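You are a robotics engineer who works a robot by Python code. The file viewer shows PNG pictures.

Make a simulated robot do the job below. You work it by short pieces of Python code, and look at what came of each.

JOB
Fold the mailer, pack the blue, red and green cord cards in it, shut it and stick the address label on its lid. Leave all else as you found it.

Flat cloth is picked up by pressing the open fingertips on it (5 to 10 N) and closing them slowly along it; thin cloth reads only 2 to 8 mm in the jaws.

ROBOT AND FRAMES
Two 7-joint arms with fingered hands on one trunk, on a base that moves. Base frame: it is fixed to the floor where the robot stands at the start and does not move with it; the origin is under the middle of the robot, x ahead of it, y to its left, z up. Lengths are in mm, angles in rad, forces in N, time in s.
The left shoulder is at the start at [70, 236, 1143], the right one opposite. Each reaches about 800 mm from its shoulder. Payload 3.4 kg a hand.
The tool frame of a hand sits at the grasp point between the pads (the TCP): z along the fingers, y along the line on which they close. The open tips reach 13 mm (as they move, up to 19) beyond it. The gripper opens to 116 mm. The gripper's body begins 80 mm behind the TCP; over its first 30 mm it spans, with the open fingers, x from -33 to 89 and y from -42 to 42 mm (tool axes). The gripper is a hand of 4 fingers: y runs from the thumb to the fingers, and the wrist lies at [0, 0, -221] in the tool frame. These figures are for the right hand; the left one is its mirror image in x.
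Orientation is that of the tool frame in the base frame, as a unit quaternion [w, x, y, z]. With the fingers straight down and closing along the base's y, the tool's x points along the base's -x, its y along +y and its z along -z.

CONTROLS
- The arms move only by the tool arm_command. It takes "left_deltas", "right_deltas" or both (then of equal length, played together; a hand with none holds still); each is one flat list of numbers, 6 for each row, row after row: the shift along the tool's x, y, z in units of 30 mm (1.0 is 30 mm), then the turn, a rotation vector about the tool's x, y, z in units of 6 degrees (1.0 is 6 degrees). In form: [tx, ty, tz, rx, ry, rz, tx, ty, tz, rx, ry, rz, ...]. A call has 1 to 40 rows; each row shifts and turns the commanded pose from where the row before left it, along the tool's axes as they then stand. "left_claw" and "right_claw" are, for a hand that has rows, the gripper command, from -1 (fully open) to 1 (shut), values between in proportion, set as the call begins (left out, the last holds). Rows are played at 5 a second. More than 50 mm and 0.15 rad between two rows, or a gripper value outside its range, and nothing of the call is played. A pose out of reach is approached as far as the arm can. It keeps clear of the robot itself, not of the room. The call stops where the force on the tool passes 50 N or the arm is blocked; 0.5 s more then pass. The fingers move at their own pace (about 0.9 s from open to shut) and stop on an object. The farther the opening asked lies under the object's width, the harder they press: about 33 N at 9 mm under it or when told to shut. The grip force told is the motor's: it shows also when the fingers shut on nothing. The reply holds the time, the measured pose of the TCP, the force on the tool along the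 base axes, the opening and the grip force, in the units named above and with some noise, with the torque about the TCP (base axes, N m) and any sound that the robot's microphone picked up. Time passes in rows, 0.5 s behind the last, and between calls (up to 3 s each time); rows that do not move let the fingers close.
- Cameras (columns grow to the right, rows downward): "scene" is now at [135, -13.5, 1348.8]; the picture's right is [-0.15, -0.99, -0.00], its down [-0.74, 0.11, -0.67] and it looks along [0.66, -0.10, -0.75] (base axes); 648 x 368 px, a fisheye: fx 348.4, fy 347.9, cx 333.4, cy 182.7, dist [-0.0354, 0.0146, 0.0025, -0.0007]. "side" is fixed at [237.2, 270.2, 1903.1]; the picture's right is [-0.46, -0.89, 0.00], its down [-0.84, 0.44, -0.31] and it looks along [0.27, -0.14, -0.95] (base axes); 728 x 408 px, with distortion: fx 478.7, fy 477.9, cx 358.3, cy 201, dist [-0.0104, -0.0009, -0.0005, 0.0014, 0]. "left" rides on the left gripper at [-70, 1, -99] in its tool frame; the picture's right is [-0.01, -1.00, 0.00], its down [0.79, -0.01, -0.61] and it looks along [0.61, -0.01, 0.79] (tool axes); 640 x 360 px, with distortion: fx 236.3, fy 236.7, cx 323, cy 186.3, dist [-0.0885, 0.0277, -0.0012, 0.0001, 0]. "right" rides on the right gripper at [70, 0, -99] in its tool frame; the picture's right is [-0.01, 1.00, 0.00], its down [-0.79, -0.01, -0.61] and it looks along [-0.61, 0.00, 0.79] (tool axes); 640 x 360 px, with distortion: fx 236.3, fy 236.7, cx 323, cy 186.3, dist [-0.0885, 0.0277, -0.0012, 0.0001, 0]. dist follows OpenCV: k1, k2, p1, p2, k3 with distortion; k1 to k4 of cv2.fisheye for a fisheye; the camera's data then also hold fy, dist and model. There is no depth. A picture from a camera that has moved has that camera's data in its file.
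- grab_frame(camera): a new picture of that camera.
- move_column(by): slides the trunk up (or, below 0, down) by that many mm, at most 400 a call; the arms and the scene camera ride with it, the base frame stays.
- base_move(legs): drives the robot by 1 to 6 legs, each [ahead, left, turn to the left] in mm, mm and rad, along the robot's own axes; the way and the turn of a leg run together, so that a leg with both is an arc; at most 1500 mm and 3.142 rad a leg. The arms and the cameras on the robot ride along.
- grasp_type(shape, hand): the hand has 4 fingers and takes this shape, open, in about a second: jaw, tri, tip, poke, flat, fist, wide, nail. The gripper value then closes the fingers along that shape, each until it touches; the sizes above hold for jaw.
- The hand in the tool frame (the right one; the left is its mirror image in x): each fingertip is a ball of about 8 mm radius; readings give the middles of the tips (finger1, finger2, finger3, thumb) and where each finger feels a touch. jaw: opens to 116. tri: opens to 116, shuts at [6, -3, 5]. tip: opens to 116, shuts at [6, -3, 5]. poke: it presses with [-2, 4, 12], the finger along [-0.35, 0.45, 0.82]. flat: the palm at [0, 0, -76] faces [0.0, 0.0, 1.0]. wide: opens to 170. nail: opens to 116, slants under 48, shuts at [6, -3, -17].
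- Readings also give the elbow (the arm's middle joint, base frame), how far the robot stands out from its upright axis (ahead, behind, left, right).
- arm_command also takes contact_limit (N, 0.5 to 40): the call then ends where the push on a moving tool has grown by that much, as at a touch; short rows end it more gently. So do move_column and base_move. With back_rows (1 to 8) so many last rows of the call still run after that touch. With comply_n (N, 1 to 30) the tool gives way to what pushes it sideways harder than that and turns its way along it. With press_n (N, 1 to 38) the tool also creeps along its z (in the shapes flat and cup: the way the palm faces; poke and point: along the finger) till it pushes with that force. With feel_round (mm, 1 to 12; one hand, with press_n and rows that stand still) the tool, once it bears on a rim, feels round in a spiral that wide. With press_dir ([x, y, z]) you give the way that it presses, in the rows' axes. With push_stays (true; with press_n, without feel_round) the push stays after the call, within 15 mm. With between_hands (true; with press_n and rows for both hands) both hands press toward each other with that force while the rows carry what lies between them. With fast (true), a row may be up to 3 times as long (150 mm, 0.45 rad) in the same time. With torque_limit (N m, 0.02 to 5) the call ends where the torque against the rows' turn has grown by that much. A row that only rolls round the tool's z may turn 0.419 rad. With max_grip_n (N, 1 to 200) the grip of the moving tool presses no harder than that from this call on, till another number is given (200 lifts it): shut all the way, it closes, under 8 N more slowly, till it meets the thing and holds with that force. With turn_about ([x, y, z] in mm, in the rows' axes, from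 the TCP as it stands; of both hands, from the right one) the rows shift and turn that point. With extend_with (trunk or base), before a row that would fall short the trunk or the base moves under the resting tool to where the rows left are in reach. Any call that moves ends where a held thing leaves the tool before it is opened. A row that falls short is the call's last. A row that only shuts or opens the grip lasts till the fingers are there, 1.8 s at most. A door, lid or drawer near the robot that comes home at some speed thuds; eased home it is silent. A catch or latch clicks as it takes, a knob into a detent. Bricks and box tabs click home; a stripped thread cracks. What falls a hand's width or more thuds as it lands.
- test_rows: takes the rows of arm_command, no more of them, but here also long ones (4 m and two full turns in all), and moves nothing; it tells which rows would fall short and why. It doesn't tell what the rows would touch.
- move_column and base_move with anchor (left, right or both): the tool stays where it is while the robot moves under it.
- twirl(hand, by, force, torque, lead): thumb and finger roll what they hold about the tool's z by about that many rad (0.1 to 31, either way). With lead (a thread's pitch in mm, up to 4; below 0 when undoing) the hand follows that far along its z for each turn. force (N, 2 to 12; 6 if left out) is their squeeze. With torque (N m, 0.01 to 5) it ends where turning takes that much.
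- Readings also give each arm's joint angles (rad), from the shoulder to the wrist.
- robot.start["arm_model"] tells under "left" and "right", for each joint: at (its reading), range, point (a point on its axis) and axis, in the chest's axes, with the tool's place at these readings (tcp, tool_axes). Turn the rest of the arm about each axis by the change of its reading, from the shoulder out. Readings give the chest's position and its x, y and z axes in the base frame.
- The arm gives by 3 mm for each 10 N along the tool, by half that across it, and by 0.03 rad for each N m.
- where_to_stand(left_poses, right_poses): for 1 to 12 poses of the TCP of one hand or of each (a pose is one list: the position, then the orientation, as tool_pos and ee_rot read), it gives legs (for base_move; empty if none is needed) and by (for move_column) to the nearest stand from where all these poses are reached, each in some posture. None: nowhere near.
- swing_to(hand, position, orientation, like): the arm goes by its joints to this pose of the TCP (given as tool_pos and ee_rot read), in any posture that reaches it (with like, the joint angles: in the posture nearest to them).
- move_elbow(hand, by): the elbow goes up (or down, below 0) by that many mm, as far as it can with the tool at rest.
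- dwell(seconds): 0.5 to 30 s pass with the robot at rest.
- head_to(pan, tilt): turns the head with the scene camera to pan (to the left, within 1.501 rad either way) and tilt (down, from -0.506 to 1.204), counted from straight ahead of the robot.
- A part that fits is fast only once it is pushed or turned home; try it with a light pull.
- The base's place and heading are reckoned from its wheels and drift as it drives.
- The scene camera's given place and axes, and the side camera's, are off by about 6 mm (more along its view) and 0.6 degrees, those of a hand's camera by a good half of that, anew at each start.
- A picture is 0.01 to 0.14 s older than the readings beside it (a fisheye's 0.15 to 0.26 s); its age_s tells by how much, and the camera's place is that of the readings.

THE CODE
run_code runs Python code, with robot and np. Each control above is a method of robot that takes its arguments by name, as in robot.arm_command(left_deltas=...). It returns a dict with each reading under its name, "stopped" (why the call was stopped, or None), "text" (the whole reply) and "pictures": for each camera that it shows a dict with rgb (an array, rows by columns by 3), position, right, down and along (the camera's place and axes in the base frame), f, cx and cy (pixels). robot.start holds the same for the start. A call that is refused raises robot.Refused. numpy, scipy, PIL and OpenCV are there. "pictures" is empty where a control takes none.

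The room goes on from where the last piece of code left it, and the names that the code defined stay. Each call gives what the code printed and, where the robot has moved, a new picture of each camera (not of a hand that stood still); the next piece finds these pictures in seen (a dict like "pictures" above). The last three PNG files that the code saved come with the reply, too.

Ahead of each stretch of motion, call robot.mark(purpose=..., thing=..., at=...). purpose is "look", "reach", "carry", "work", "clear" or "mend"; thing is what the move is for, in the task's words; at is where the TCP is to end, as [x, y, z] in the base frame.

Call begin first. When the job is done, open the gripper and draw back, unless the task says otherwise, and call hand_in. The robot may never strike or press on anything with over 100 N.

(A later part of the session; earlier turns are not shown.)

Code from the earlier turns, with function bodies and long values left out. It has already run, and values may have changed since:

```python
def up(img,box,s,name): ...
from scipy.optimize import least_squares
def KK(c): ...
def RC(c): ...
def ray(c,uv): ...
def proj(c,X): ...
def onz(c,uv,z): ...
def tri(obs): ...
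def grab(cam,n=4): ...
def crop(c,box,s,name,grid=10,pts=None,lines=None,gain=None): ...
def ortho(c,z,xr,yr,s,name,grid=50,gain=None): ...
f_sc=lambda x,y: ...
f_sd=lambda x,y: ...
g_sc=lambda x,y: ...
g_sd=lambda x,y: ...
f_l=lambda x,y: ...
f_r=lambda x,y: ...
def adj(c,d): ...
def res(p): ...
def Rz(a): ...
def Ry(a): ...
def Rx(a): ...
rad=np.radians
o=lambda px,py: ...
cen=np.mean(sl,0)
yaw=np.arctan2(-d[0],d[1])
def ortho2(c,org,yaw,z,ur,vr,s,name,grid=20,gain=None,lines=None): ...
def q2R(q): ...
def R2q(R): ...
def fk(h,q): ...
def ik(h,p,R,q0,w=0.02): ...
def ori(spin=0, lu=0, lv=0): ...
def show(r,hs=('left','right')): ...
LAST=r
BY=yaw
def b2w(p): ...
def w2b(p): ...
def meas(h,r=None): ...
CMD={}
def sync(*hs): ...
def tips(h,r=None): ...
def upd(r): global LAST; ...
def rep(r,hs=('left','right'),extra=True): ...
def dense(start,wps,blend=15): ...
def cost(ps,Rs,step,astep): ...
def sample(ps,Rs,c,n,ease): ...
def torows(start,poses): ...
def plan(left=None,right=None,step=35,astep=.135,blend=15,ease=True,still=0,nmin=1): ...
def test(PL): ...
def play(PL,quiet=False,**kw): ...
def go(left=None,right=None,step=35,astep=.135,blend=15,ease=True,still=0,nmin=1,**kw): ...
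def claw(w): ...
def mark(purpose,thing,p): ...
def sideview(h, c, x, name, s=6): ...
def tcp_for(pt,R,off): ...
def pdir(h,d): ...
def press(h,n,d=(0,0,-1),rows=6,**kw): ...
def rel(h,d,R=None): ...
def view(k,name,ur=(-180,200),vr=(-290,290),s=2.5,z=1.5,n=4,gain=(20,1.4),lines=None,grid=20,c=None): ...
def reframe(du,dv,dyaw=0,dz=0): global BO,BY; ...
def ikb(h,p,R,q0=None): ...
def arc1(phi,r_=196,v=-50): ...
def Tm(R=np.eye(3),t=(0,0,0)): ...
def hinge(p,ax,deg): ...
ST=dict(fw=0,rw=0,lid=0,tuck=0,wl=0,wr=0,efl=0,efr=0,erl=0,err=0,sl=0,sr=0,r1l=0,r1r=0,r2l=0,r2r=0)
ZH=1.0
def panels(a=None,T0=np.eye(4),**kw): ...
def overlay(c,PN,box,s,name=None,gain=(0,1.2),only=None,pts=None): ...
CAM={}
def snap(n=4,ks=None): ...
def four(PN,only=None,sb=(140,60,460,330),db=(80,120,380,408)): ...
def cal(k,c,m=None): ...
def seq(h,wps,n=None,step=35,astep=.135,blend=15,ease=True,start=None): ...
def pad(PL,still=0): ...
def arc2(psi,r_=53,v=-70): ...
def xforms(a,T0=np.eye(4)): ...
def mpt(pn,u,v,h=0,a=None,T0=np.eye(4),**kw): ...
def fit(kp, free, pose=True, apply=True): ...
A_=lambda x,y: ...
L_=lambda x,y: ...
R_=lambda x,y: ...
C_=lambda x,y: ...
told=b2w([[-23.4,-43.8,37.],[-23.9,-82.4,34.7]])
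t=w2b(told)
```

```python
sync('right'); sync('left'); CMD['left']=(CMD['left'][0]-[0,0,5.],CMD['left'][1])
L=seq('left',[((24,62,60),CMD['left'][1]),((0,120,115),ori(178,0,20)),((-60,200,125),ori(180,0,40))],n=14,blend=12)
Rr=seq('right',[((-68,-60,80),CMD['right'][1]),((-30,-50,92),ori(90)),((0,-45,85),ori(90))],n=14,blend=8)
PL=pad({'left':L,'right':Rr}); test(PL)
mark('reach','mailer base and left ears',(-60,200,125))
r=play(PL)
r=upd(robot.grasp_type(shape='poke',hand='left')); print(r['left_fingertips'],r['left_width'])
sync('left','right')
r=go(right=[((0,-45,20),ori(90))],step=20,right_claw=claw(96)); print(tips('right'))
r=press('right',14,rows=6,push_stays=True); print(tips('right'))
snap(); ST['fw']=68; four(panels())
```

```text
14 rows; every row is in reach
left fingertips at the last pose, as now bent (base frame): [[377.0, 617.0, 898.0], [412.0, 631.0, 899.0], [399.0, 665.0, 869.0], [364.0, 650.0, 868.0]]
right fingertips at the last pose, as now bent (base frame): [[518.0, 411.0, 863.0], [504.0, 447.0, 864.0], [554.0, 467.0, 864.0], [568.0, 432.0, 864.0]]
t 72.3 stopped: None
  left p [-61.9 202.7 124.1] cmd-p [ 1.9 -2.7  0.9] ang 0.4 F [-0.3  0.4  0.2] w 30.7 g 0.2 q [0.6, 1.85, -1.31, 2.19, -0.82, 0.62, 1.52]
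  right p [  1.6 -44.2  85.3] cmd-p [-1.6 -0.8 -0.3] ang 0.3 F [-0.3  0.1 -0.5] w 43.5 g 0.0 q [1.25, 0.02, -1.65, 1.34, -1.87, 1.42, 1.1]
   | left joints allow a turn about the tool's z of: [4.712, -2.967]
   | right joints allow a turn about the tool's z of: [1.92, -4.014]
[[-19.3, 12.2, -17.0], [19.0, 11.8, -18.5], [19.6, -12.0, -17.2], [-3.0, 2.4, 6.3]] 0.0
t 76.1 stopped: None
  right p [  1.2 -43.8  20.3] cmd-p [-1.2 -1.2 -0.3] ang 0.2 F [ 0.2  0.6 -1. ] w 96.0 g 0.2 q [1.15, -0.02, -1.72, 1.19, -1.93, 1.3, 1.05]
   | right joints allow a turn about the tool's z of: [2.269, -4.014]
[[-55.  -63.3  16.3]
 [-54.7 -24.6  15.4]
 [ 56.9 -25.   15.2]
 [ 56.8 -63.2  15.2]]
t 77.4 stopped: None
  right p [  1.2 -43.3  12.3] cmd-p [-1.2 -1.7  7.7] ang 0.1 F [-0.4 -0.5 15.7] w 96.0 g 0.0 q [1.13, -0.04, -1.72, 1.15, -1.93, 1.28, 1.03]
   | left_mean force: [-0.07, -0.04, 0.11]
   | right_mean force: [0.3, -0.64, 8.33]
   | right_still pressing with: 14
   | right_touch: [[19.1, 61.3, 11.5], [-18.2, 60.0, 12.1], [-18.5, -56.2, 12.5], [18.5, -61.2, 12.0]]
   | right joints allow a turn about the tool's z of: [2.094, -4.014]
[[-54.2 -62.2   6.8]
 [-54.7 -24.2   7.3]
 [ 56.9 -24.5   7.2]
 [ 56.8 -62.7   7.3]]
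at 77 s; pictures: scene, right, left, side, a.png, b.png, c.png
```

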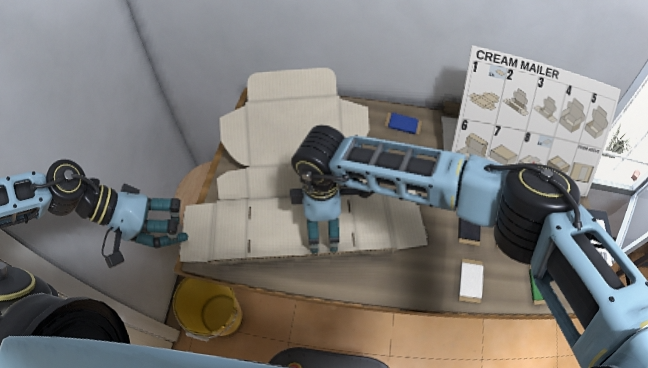

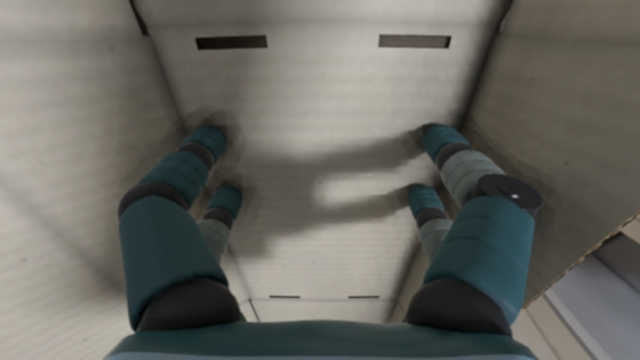

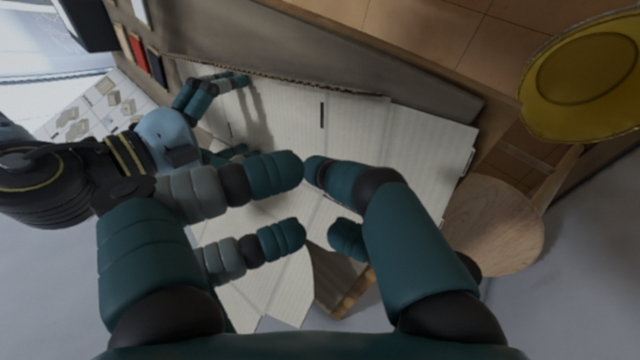

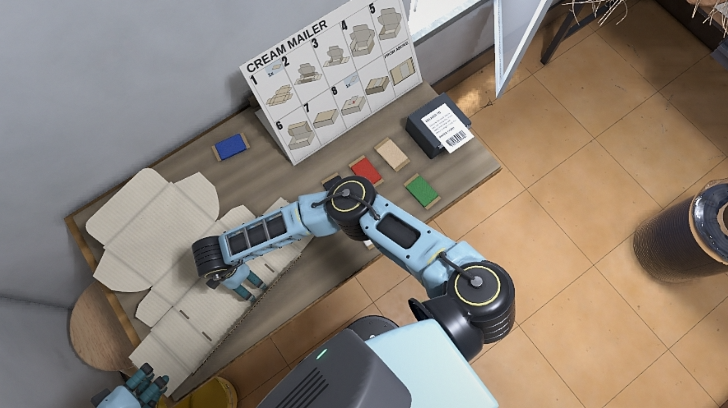

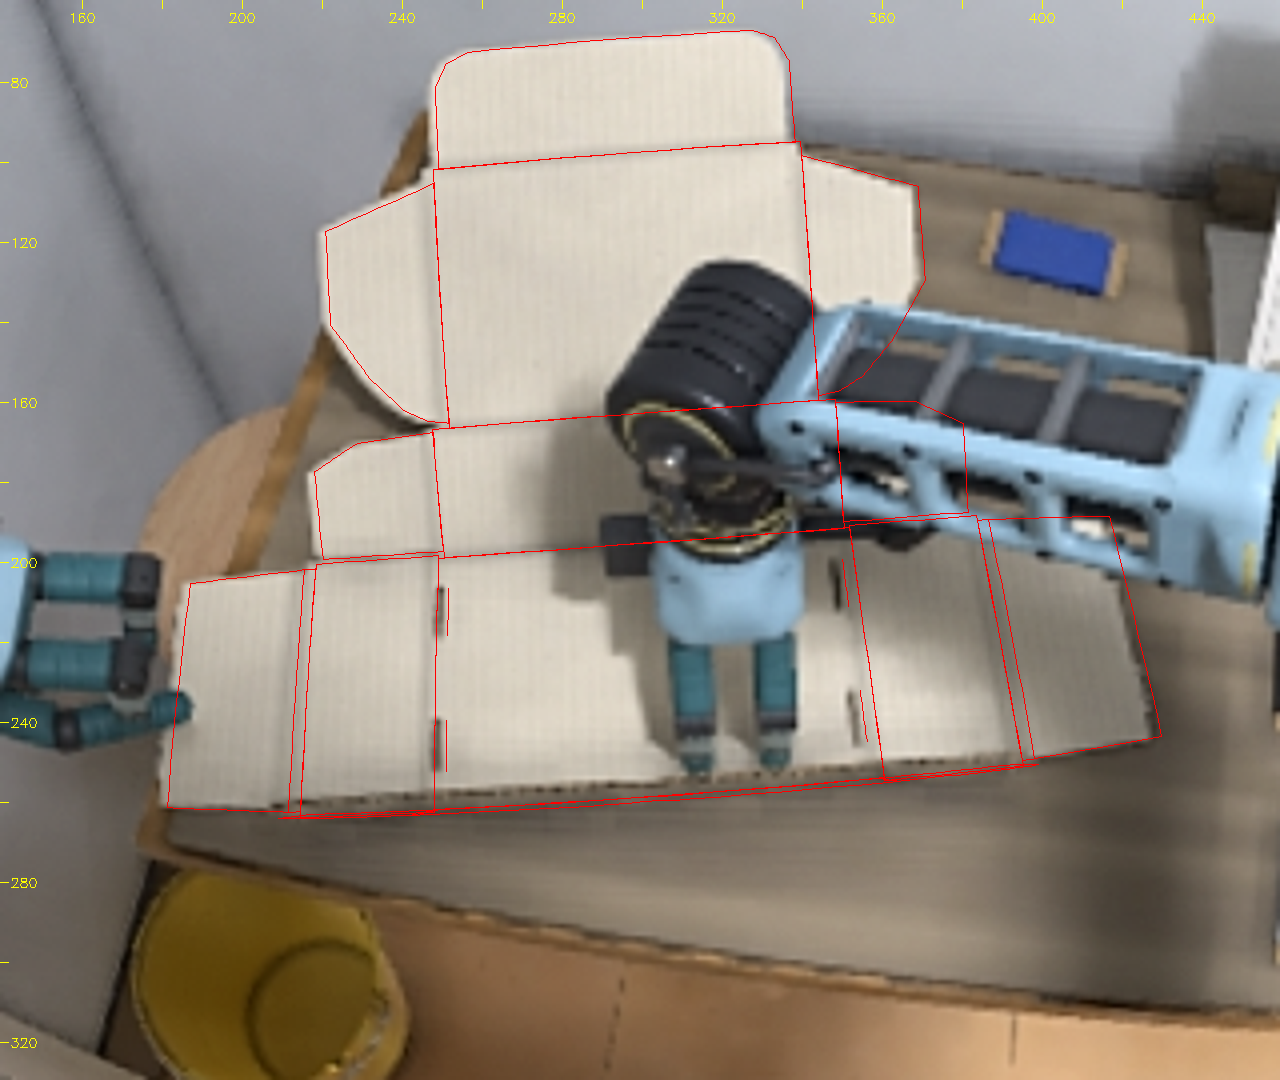

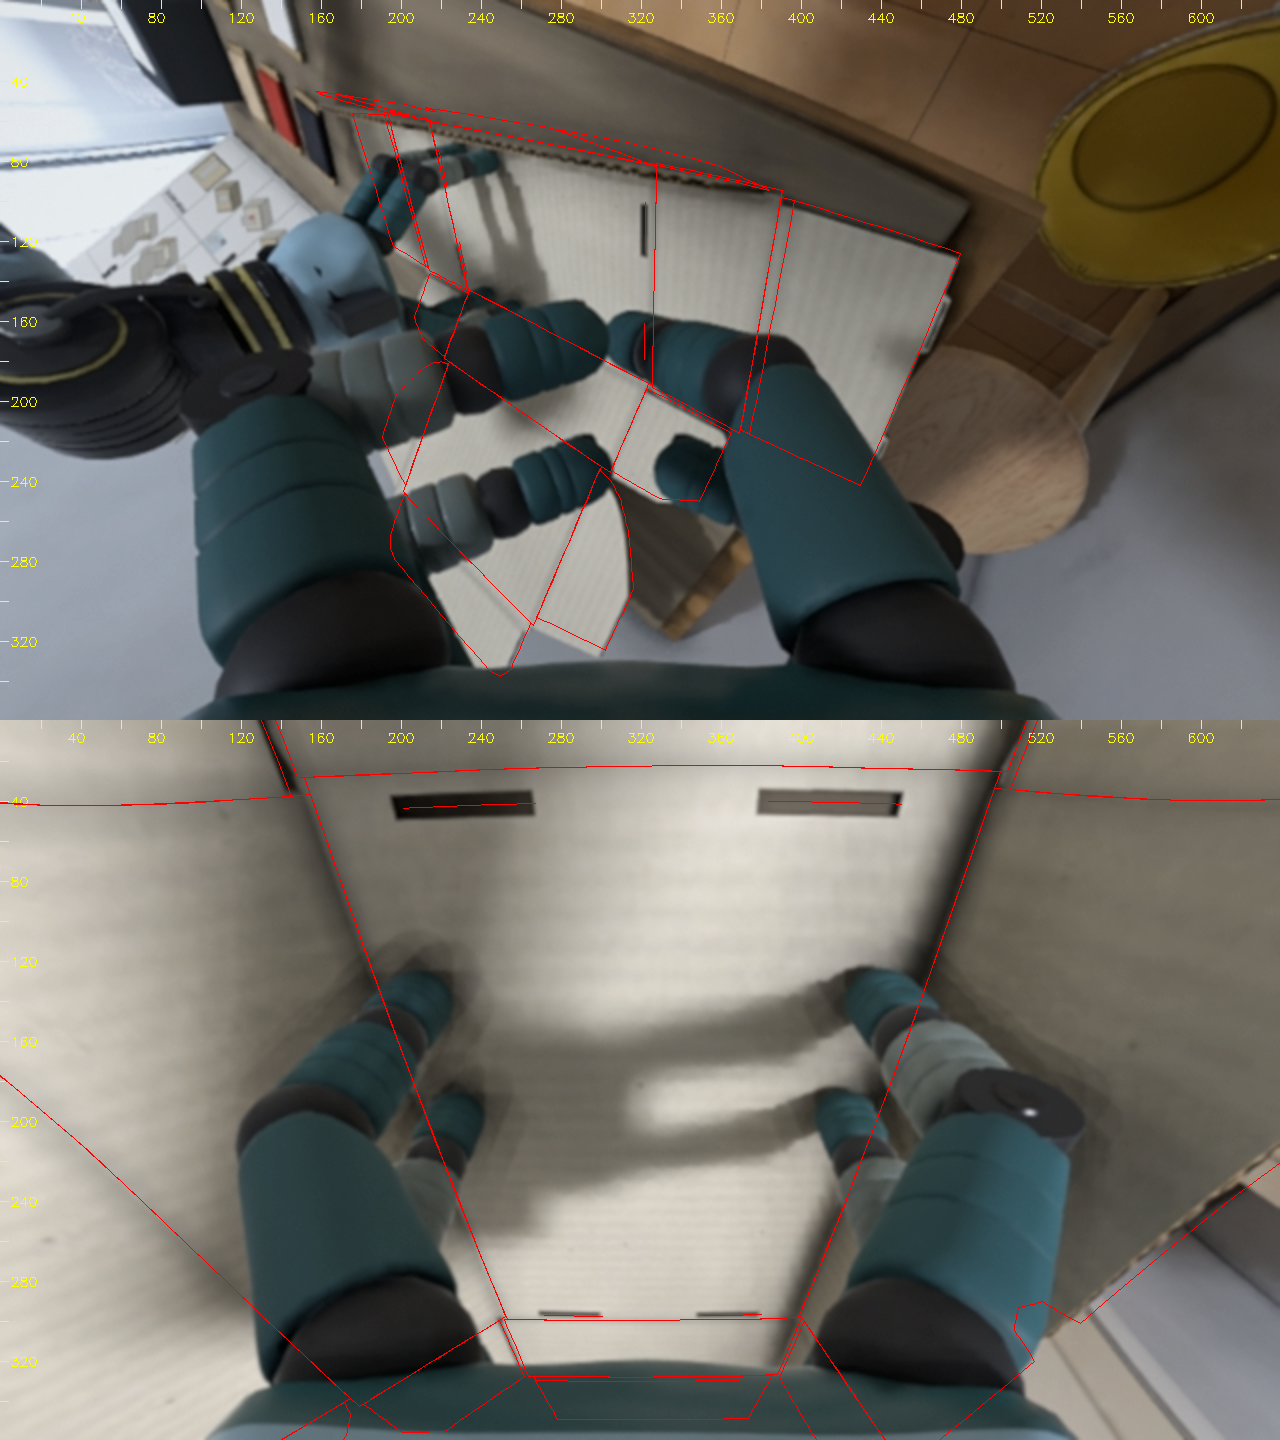

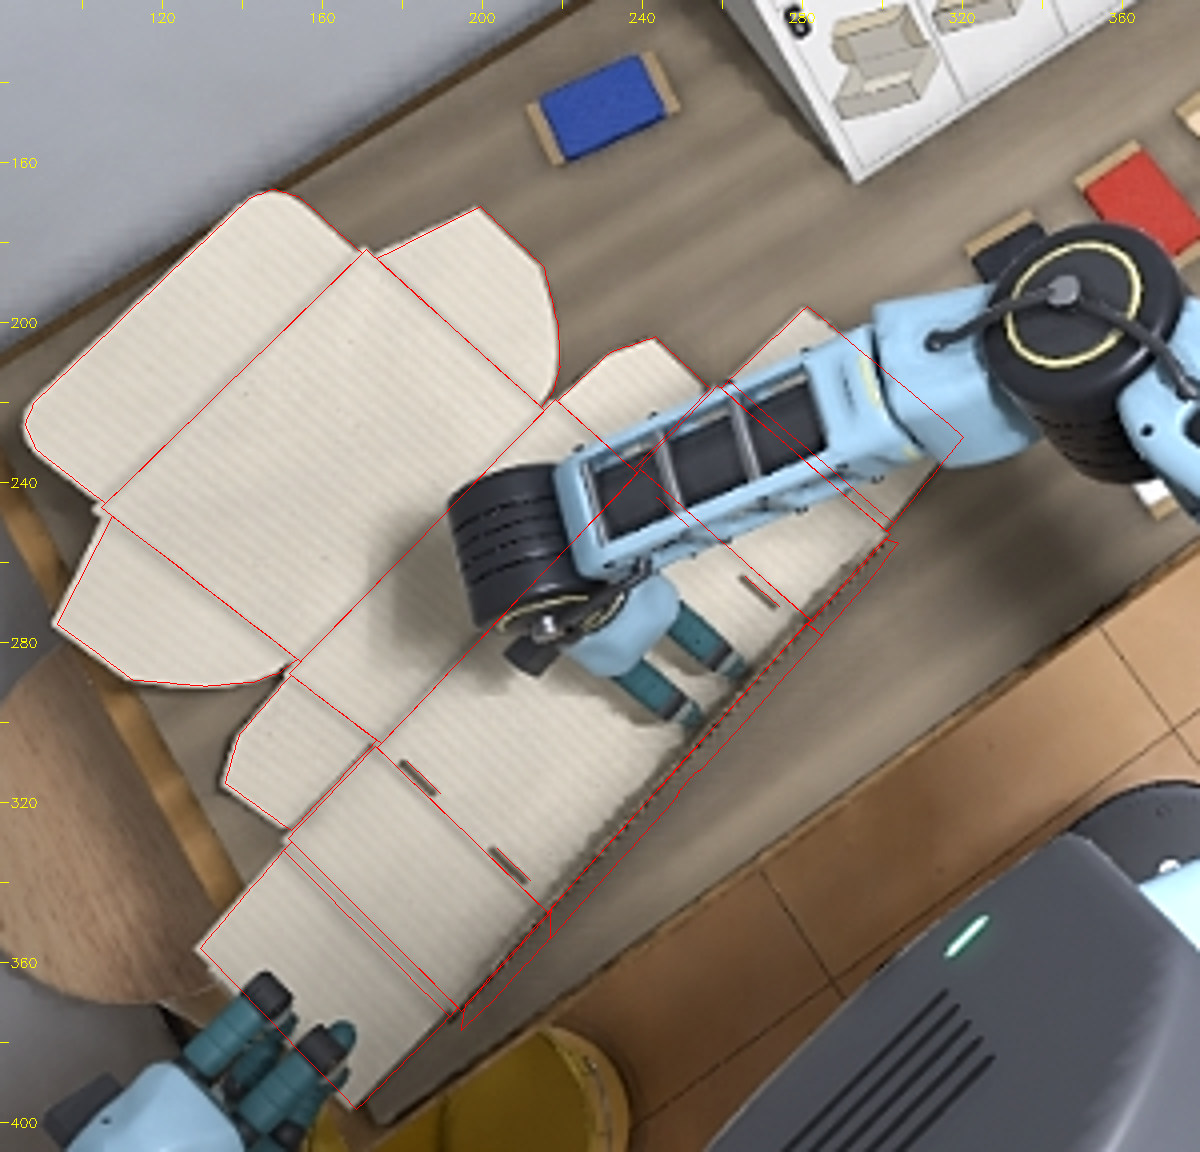

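```python
ST['fw']=75.
TO=np.r_[cen+(Rz(yaw)@[-0.5,-3.4,0])[:2],764.]; TY=yaw   # table frame = first box frame
def b2t(p): return (b2w(p)-TO)@Rz(TY)
def t2b(p): return w2b(np.array(p,float)@Rz(TY).T+TO)
print('left elbow, table frame',b2t(w2b(LAST['left_elbow'])),'box in table',b2t((0,0,0)),np.degrees(BY-TY))
def handmodel(h,tp):
    sg=1 if h=='right' else -1; S=[]
    bases=[(19*sg,28),(-19*sg,28),(-19*sg,-28),(19*sg,-28)]
    for i,((bx,by),t) in enumerate(zip(bases,np.array(tp,float))):
        b=np.array([bx,by,-82.]); d=t-b; L=min(np.linalg.norm(d),95.9); e=d/np.linalg.norm(d)
        o=np.array([0,np.sign(by),0.]); o=o-e*(o@e); o/=np.linalg.norm(o); m=b+d/2+o*np.sqrt(48**2-(L/2)**2)
        for s in np.linspace(0,1,7): S.append((*(b+s*(m-b)),11,'f%dp'%i))
        for s,r_ in zip(np.linspace(0,1,9)[1:],(10.5,10,10,10,9.5,9,8.5,8)): S.append((*(m+s*(t-m)),r_,'f%d%s'%(i,'t' if s>.7 else 'm')))
    for x in(-16,16):
        for y in(-25,0,25):
            for z in(-95,-112): S.append((x,y,z,17,'body'))
    for z in(-135,-155,-175): S.append((0,0,z,37,'wrist'))
    S.append((0,0,-221,58,'motor'))
    for x,z in((45,-122),(60,-112),(73,-98)): S.append((x*sg,0,z,17,'cam'))
    S.append((-44*sg,0,-125,18,'pod'))
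    return np.array([s[:3] for s in S],float),np.array([s[3] for s in S],float),[s[4] for s in S]
def jawtips(h,w,z=5):
    sg=1 if h=='right' else -1; y=w/2+8
    return [(19*sg,y,z),(-19*sg,y,z),(-19*sg,-y,z),(19*sg,-y,z)]
FLAT={k:v[:-1,:2] for k,v in panels({k:0 for k in ST}).items() if not k.startswith('slot')}
def pdist(Q,poly):
    A=poly; B=np.roll(poly,-1,0); D=B-A
    t=np.clip(((Q[:,None,:2]-A)*D).sum(2)/(D*D).sum(1),0,1); d=np.linalg.norm(Q[:,None,:2]-(A+t[...,None]*D),axis=2).min(1)
    x,y=Q[:,0:1],Q[:,1:2]; c=((A[:,1]>y)!=(B[:,1]>y))&(x<A[:,0]+(y-A[:,1])*D[:,0]/np.where(D[:,1]==0,1e-9,D[:,1]))
    return np.hypot(np.where(c.sum(1)%2==1,0,d),Q[:,2]-ZH)
def clear(HM,pose,a,T0=np.eye(4),other=None):
    C,r_,nm=HM; P=C@pose[1].T+pose[0]; out={}
    X=xforms(a,T0)
    def add(k,d):
        for n_,x in zip(nm,d): out[(n_,k)]=min(out.get((n_,k),1e9),x)
    for k,T in X.items(): add(k,pdist((P-T[:3,3])@T[:3,:3],FLAT[k])-r_-1.2)
    Pt=b2t(P); add('table',np.linalg.norm(Pt-np.clip(Pt,[-161,-720,-40],[365,280,0]),axis=1)-r_)
    if other is not None:
        (C2,r2,_),po=other; P2=C2@po[1].T+po[0]; add('hand',(np.linalg.norm(P[:,None]-P2,axis=2)-r2).min(1)-r_)
    return out
def check(HM,items,lim=4,other=None):
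    best={}
    for lab,pose,a in items:
        for k,d in clear(HM,pose,a,other=other).items():
            if d<best.get(k,(1e9,))[0]: best[k]=(d,lab)
    print('  '+'; '.join('%s-%s %.0f@%s'%(*k,d,l) for k,(d,l) in sorted(best.items(),key=lambda x:x[1][0]) if d<lim))
def st(**kw): return dict(ST,**kw)
PK=np.array([-3,2.4,6.3]); HL=handmodel('left',LAST['left_fingertips']); HR=handmodel('right',LAST['right_fingertips'])
def yawed(R,d): return Rz(rad(d))@R
def poke_at(pn,u,v,R,off=-9.2,pk=PK,**kw):
    return (tcp_for(mpt(pn,u,v,off,**kw),R,pk),R)
oth=(HR,meas('right'))
for lean in (35,45,55):
  for yw in (0,20,-20):
    R=yawed(ori(180,0,lean),yw); print('front',lean,yw)
    check(HL,[(b,poke_at('efl',-118,158,R,efl=b),st(efl=b)) for b in range(0,136,15)],other=oth)
for lean in (55,70,85):
  for yw in (0,-20,-40):
    R=yawed(ori(180,0,lean),yw); print('rear',lean,yw)
    check(HL,[(b,poke_at('erl',119,164,R,erl=b),st(erl=b)) for b in range(0,136,15)],other=oth)
```

```text
left elbow, table frame [-384.7  425.1  493.9] box in table [-21.2  33.9   0. ] 13.723572185719775
front 35 0
  f3m-efl -2@0; f3t-efl -2@0
front 35 20
  f3t-efl -1@0; f3m-efl 4@0
front 35 -20
  f3m-efl -8@0; f3t-efl -6@0
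front 45 0
  f3t-efl -1@0; f3m-efl -1@0
front 45 20
  f3t-efl -1@0; f0t-efl 4@135
front 45 -20
  f3m-efl -7@0; f3t-efl -6@0
front 55 0
  f3t-efl -1@0; f3m-efl -0@0
front 55 20
  f3t-efl -1@0; f0t-efl 3@135
front 55 -20
  f3m-efl -7@0; f3t-efl -5@0
rear 55 0
  f3t-erl -1@135; f3m-erl 0@0; f2m-table 1@0
rear 55 -20
  f2m-table -2@0; f3t-erl -2@135; f2p-table 0@0; f2m-wl 1@135; f2p-wl 3@135; f3m-erl 3@0
rear 55 -40
  f2p-wl -11@120; f2m-wl -10@135; f2p-table -8@0; f2m-table -4@0; f2m-lid -4@135; f3t-erl -2@135
rear 70 0
  f2m-table -10@0; f2p-table -3@15; f3t-erl -1@135; f2t-table 1@0; f3p-table 3@0; f3m-erl 3@0; f3m-table 4@0
rear 70 -20
  f2m-table -10@0; f2p-table -9@15; f2m-erl -3@135; f2m-rw -3@135; f3t-erl -2@135; f2t-erl -2@135; f2m-wl 0@135; f2t-table 1@0; f3p-table 3@0; f3m-table 4@0
rear 70 -40
  body-wl -16@135; f2p-wl -11@135; f2p-table -11@0; f2m-lid -11@135; f2m-table -10@0; f2m-wl -10@135; pod-wl -9@135; f2m-rw -7@135; wrist-wl -5@135; f2m-erl -3@120; f3t-erl -2@135; f2t-erl -1@135; f2t-lid 0@135; f2t-table 1@0; f2t-rw 1@135; f3m-erl 2@135; f3p-table 3@0; f2t-wl 3@135; f3m-table 4@0
rear 85 0
  f2p-table -11@0; f2m-table -10@0; f3p-table -10@0; f2t-table -9@0; f3m-table -7@0; f3t-erl -2@135; f2m-rw -1@135; f2m-erl -1@135; f2t-erl 2@135
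rear 85 -20
  f2p-table -11@0; f2m-table -10@0; f2m-rw -10@135; f2m-erl -10@135; f3p-table -10@0; f2t-erl -10@135; f2t-table -9@0; f3m-table -7@0; f3t-erl -2@135; f2t-rw -2@135; f2m-lid 2@135; f2t-lid 2@135; f3m-erl 3@135; pod-wl 3@135
rear 85 -40
  wrist-wl -18@135; body-wl -16@135; f2p-table -11@0; f2m-table -10@0; f2m-rw -10@120; f3p-table -10@0; f2t-erl -9@120; f2m-erl -9@120; f2t-table -9@0; pod-wl -7@120; f3m-table -7@0; f2t-rw -6@135; f2m-lid -5@135; f2t-lid -4@135; f3t-erl -3@135; f3m-erl -1@135; f2m-wl -1@120; f2p-wl -1@120; f3p-erl 2@135; f2t-wl 3@120
at 77 s; pictures: none, as the robot has not moved
```

```python
sync('left')
Rf=yawed(ori(180,0,45),15)
pre=poke_at('efl',-118,162,Rf,off=-26,efl=0)
wp=[(pre[0]+[-8,25,40],Rf),pre]+[poke_at('efl',-118,158,Rf,efl=b,fw=75+np.interp(b,[0,30,90,140],[0,6,0,-5])) for b in range(0,141,10)]
PL=plan(left=wp,step=17,blend=4,still=2); test(PL)
check(HL,[(i,p,st()) for i,p in enumerate(PL['left'][:9])],other=oth)
mark('work','mailer front left ear',wp[-1][0])
r=play(PL); print(tips('left')[3])
r=upd(robot.dwell(seconds=8)); rep(r,('left',))
snap(); four(panels(efl=138,fw=70))
```

```text
19 rows; every row is in reach
left fingertips at the last pose, as now bent (base frame): [[426.0, 530.0, 847.0], [456.0, 553.0, 848.0], [445.0, 567.0, 830.0], [446.0, 533.0, 820.0]]
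  f3t-efl -8@8; f3m-efl -4@8
t 82.6 stopped: None
  left p [-46.5  79.7  60.4] cmd-p [-2.4  1.7  0.6] ang 0.2 F [-0.3  0.4  1.2] w 0.0 g 0.1 q [0.74, 1.43, -1.61, 2.18, -1.9, 0.21, 2.74]
   | left_mean force: [0.13, 0.62, 0.38]
   | left_touch: [-, -, -, [-7.4, 0.7, 9.7]]
   | right_mean force: [-0.4, 0.13, 14.58]
   | right_still pressing with: 14
   | right_touch: [[20.3, 56.7, 13.4], [-17.9, 57.1, 13.0], [-18.3, -56.9, 13.1], [19.9, -57.6, 13.1]]
   | left joints allow a turn about the tool's z of: [6.283, -0.175]
[-46.4  75.   56. ]
t 90.6 stopped: None
  left p [-46.6  79.6  60.4] cmd-p [-2.4  1.8  0.6] ang 0.2 F [-0.2  0.4  0.1] w 0.0 g 0.0 q [0.74, 1.43, -1.61, 2.18, -1.9, 0.21, 2.74]
   | left_mean force: [0.07, 0.4, 0.29]
   | left_touch: [-, -, -, [-7.9, 1.4, 9.9]]
   | right_mean force: [0.3, 0.97, 13.72]
   | right_still pressing with: 14
   | right_touch: [[20.2, 57.4, 12.8], [-17.6, 56.8, 13.2], [-17.7, -56.9, 12.9], [19.6, -56.7, 12.7]]
at 91 s; pictures: scene, left, side, a.png, b.png, c.png
```

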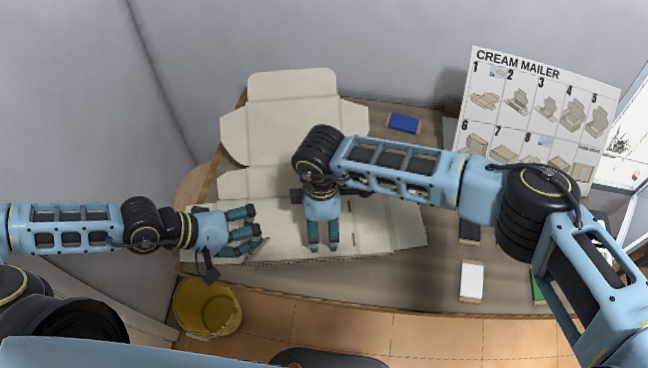

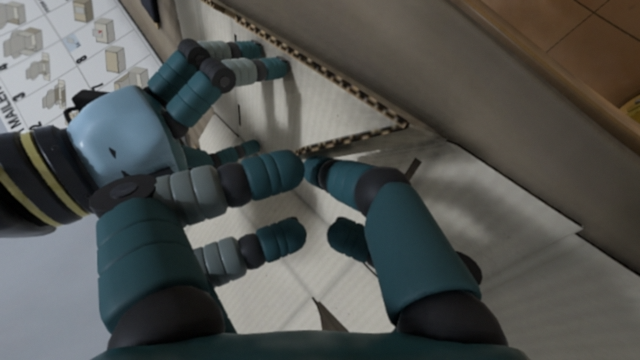

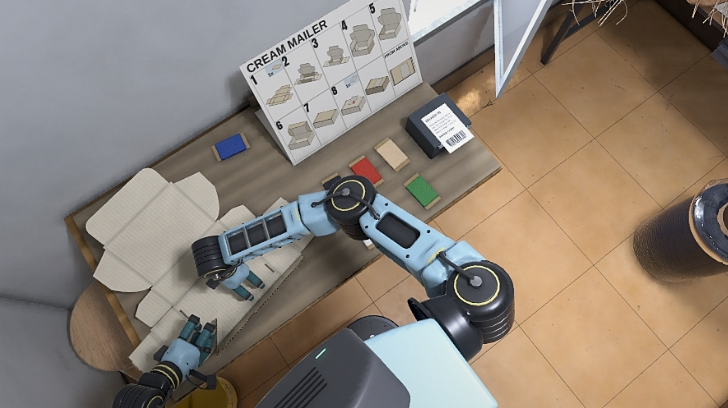

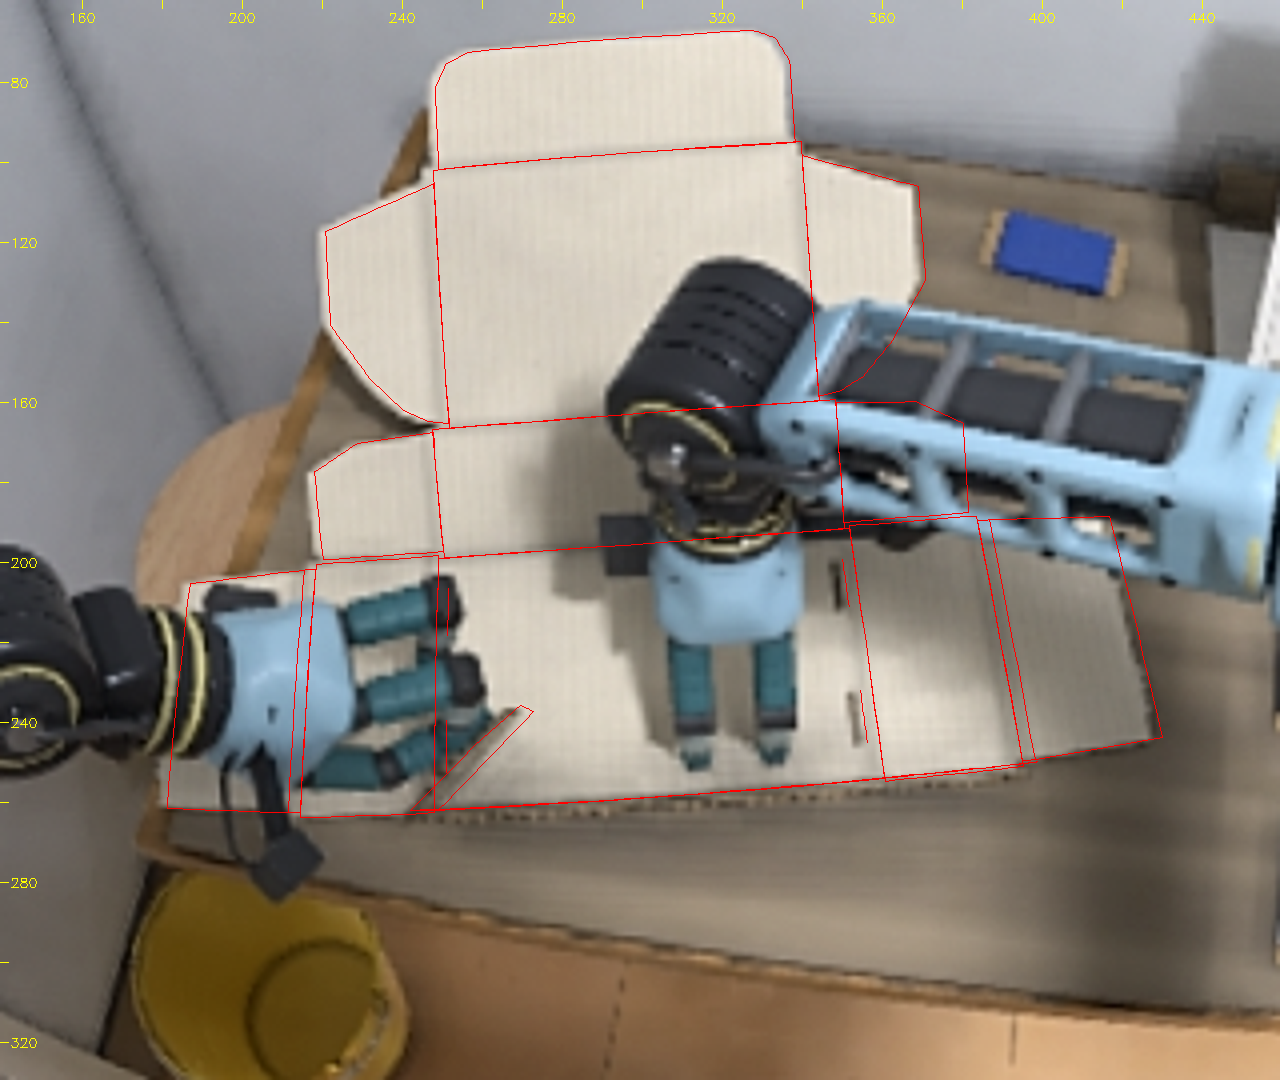

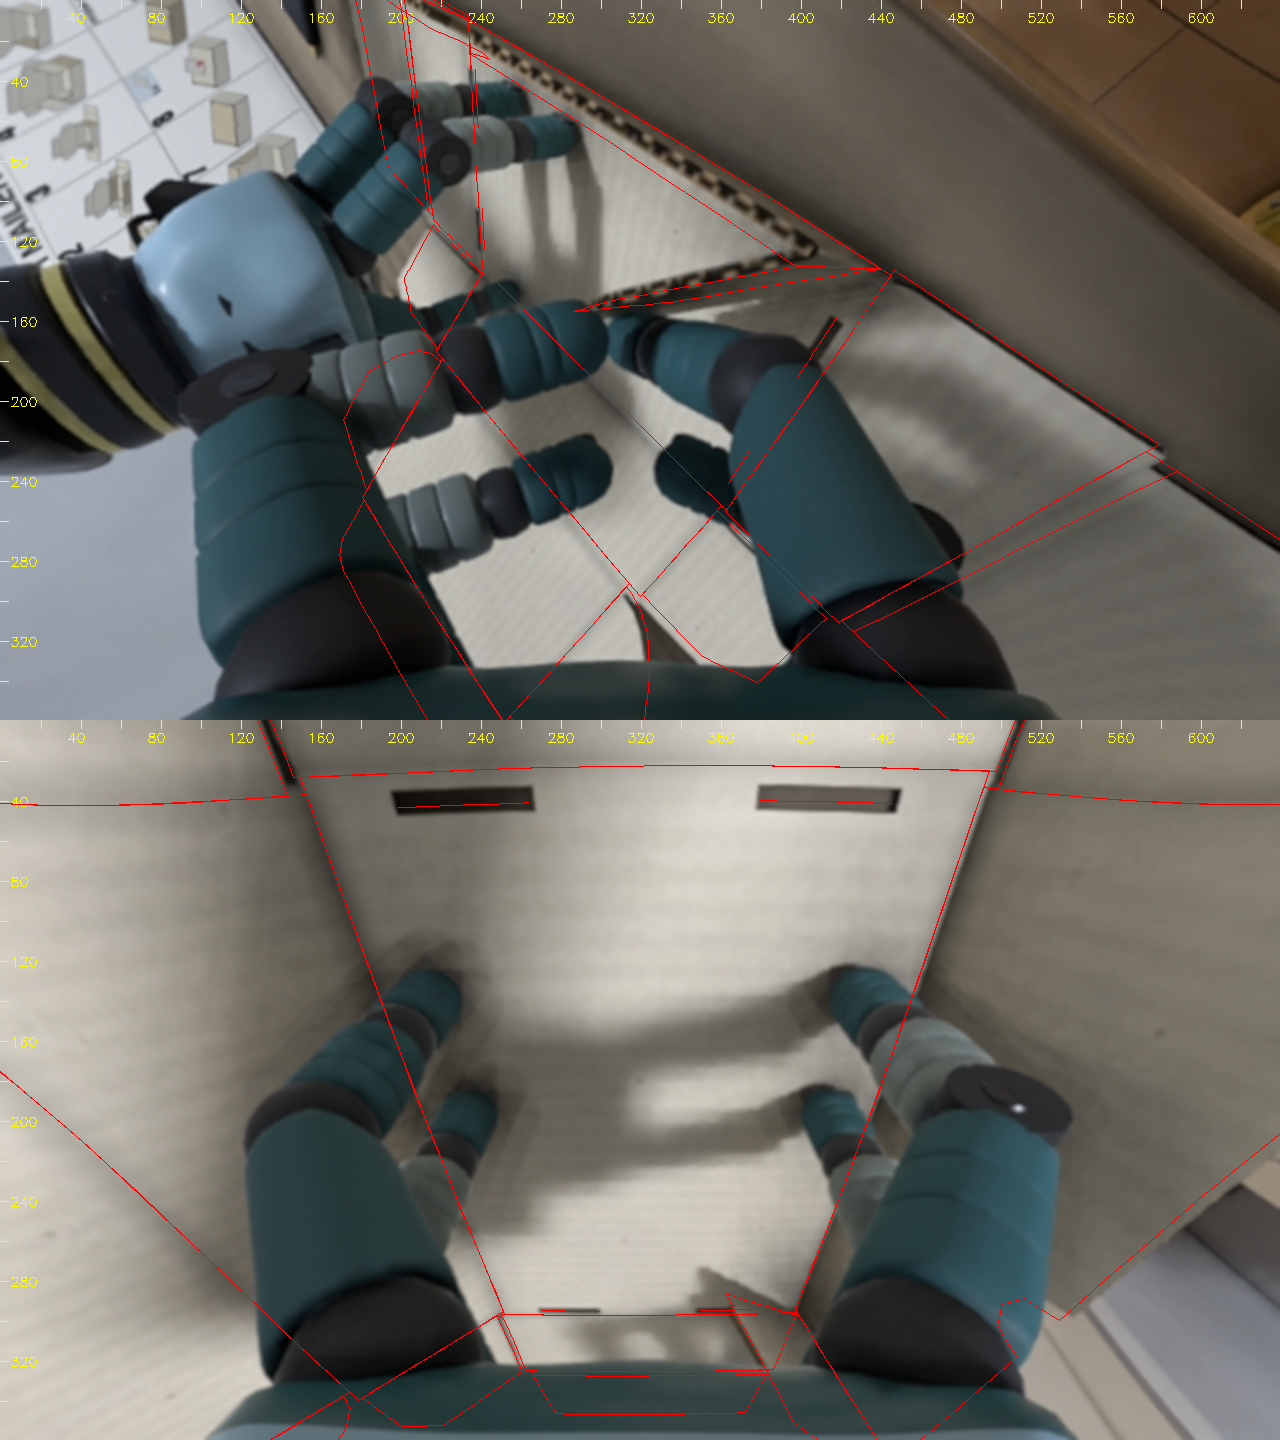

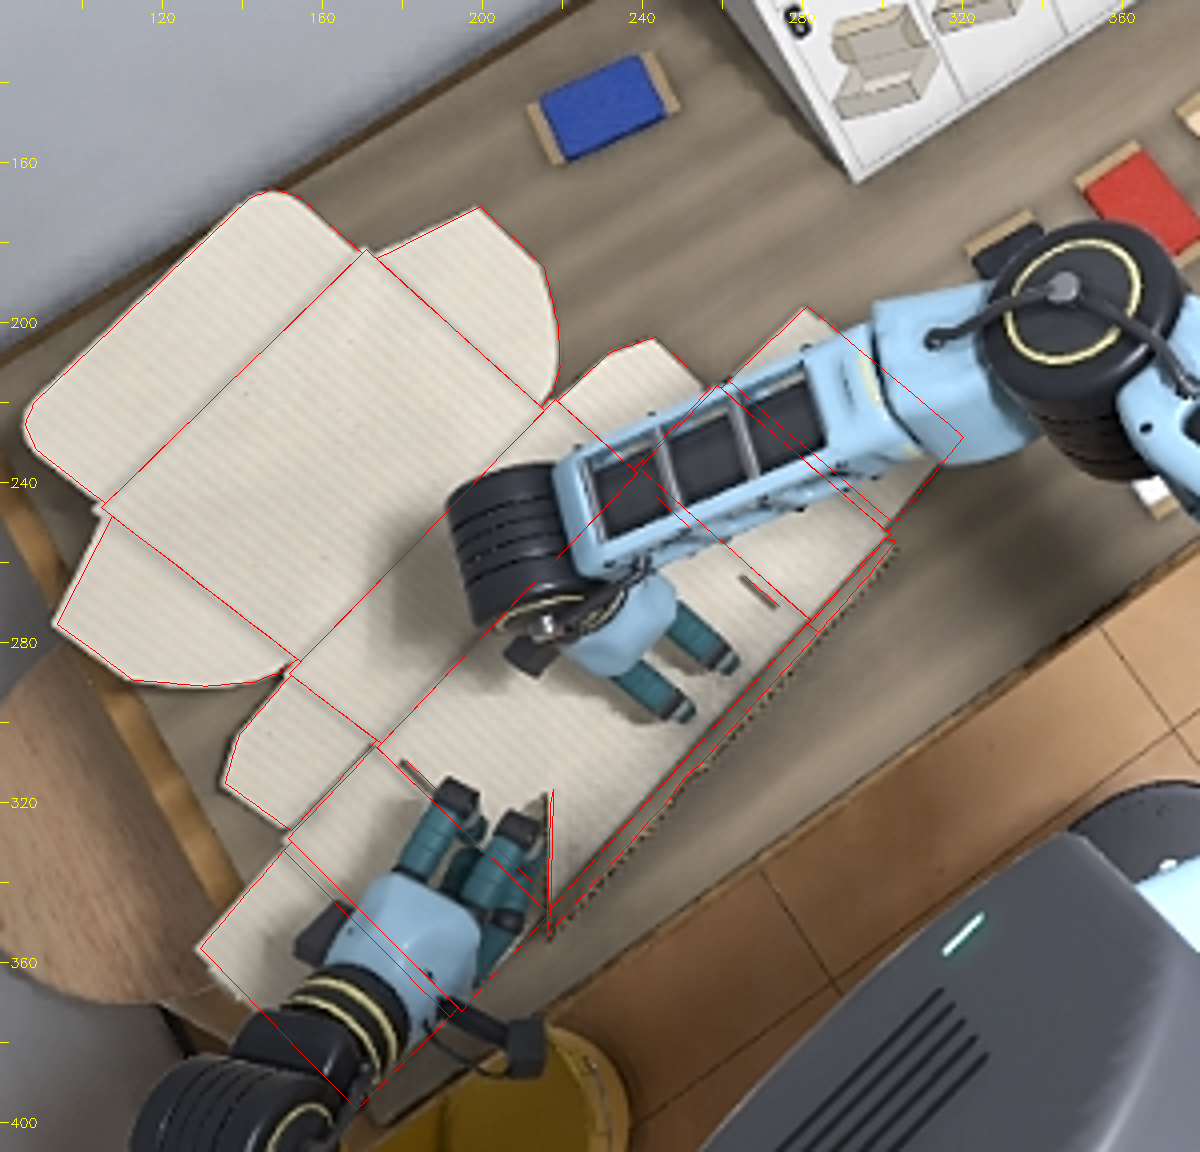

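```python
for lean in (25,35,45):
  for yw in (0,-20,-40):
    R=yawed(ori(180,0,lean),yw); print('front',lean,yw)
    check(HL,[(b,poke_at('efl',-118,160,R,efl=b,fw=65),st(efl=b,fw=65)) for b in (150,160,170)],other=oth)
    ikb('left',*poke_at('efl',-118,160,R,efl=170,fw=65))
```

```text
front 25 0
  f3t-efl 2@170
left [-72.  62.  56.] [-0.22, 0.73, -0.29, 2.23, -2.27, 1.37, 2.43] err 0.0 0.0 elbow [-280.1  377.5  238. ] margin 0.28
front 25 -20
  f3t-efl 2@170
left [-70.  61.  56.] [0.35, 1.08, -0.9, 2.12, -1.9, 1.13, 2.27] err 0.0 0.0 elbow [-182.2  410.8  315.9] margin 0.39
front 25 -40
  f3t-efl 2@150
left [-69.  59.  56.] [0.88, 1.07, -1.44, 2.01, -1.65, 1.1, 1.94] err 0.0 0.0 elbow [-129.6  393.4  353.4] margin 0.51
front 35 0
  f3t-efl 1@170; f3m-efl 3@170
left [-72.  63.  55.] [-0.34, 0.78, -0.19, 2.19, -2.07, 1.17, 2.28] err 0.0 0.0 elbow [-296.8  394.8  252.3] margin 0.32
front 35 -20
  f3t-efl 2@170
left [-70.  62.  55.] [0.73, 1.22, -1.37, 2.05, -1.53, 0.81, 2.04] err 0.0 0.0 elbow [-161.6  422.6  363.6] margin 0.47
front 35 -40
  f3t-efl 2@150
left [-69.  60.  55.] [0.82, 1.09, -1.39, 1.89, -1.42, 1.06, 1.7] err 0.0 0.0 elbow [-136.3  397.4  349.5] margin 0.62
front 45 0
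  f3t-efl 1@170; f3m-efl 2@170
left [-72.  64.  54.] [0.61, 1.36, -1.43, 2.12, -1.44, 0.39, 2.11] err 0.0 0.0 elbow [-188.9  443.7  381. ] margin 0.4
front 45 -20
  f3t-efl 2@170
left [-70.  62.  54.] [0.63, 1.23, -1.31, 1.94, -1.21, 0.77, 1.7] err 0.0 0.0 elbow [-170.4  426.1  358.8] margin 0.57
front 45 -40
  f3t-efl 1@150
left [-68.  60.  54.] [0.76, 1.07, -1.34, 1.76, -1.19, 1.09, 1.47] err 0.0 0.0 elbow [-139.9  395.4  340.3] margin 0.76
at 91 s; pictures: none, as the robot has not moved
```

```python
Rg=lambda yw:yawed(ori(180,0,45),yw)
wp=[poke_at('efl',-118,159,Rg(y),efl=b,fw=f) for b,y,f in((150,8,66),(160,0,64),(172,-8,62))]
r=go(left=wp,step=9,blend=2,still=3,contact_limit=5)
snap(2,['left','scene']); overlay(CAM['left'],panels(efl=170,fw=62),(0,0,640,360),2,'d.png')
sync('left')
Rr_=yawed(ori(180,0,52),0)
pre=poke_at('erl',119,196,Rr_,off=-10)
wp=[poke_at('efl',-118,160,Rg(-8),efl=140,fw=68),poke_at('efl',-118,162,Rg(-8),efl=100,fw=75),((-5,165,62),Rg(-5)),(pre[0]+[-25,6,14],Rr_),pre]
PL=plan(left=wp,step=26,blend=6); test(PL)
check(HL,[(i,p,st(efl=90)) for i,p in enumerate(PL['left'][4:])],other=oth)
mark('reach','mailer back left ear',pre[0])
r=play(PL)
snap(); four(panels(efl=88))
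```

```text
t 92.9 stopped: None
  left p [-73.9  63.9  52. ] cmd-p [-1.3 -0.5  0.5] ang 0.1 F [1.7 0.6 0.3] w 0.0 g 0.1 q [0.83, 1.33, -1.63, 2.06, -1.23, 0.47, 1.86]
   | left_mean force: [0.11, 0.53, 0.04]
   | left_touch: [-, -, -, [-6.7, -0.1, 10.0]]
   | right_mean force: [0.52, 0.77, 13.6]
   | right_still pressing with: 14
   | right_touch: [[20.0, 58.0, 12.8], [-17.7, 56.7, 13.2], [-16.7, -57.5, 13.0], [19.7, -57.3, 12.7]]
   | left joints allow a turn about the tool's z of: [4.887, -1.222]
12 rows; every row is in reach
left fingertips at the last pose, as now bent (base frame): [[532.0, 712.0, 810.0], [568.0, 726.0, 811.0], [562.0, 741.0, 790.0], [554.0, 705.0, 785.0]]
  
t 95.9 stopped: None
  left p [118.6 202.1  21.9] cmd-p [-0.3  0.3  2. ] ang 0.3 F [-0.1  0.3 -0.3] w 0.0 g 0.1 q [0.83, 1.02, -1.46, 0.94, -0.49, 1.09, 1.09]
   | right_still pressing with: 14
   | right_touch: [[19.8, 57.7, 12.5], [-17.4, 58.0, 13.6], [-16.9, -57.9, 12.3], [20.1, -56.8, 13.3]]
   | left joints allow a turn about the tool's z of: [4.189, -2.094]
at 96 s; pictures: scene, left, side, a.png, b.png, c.png
```

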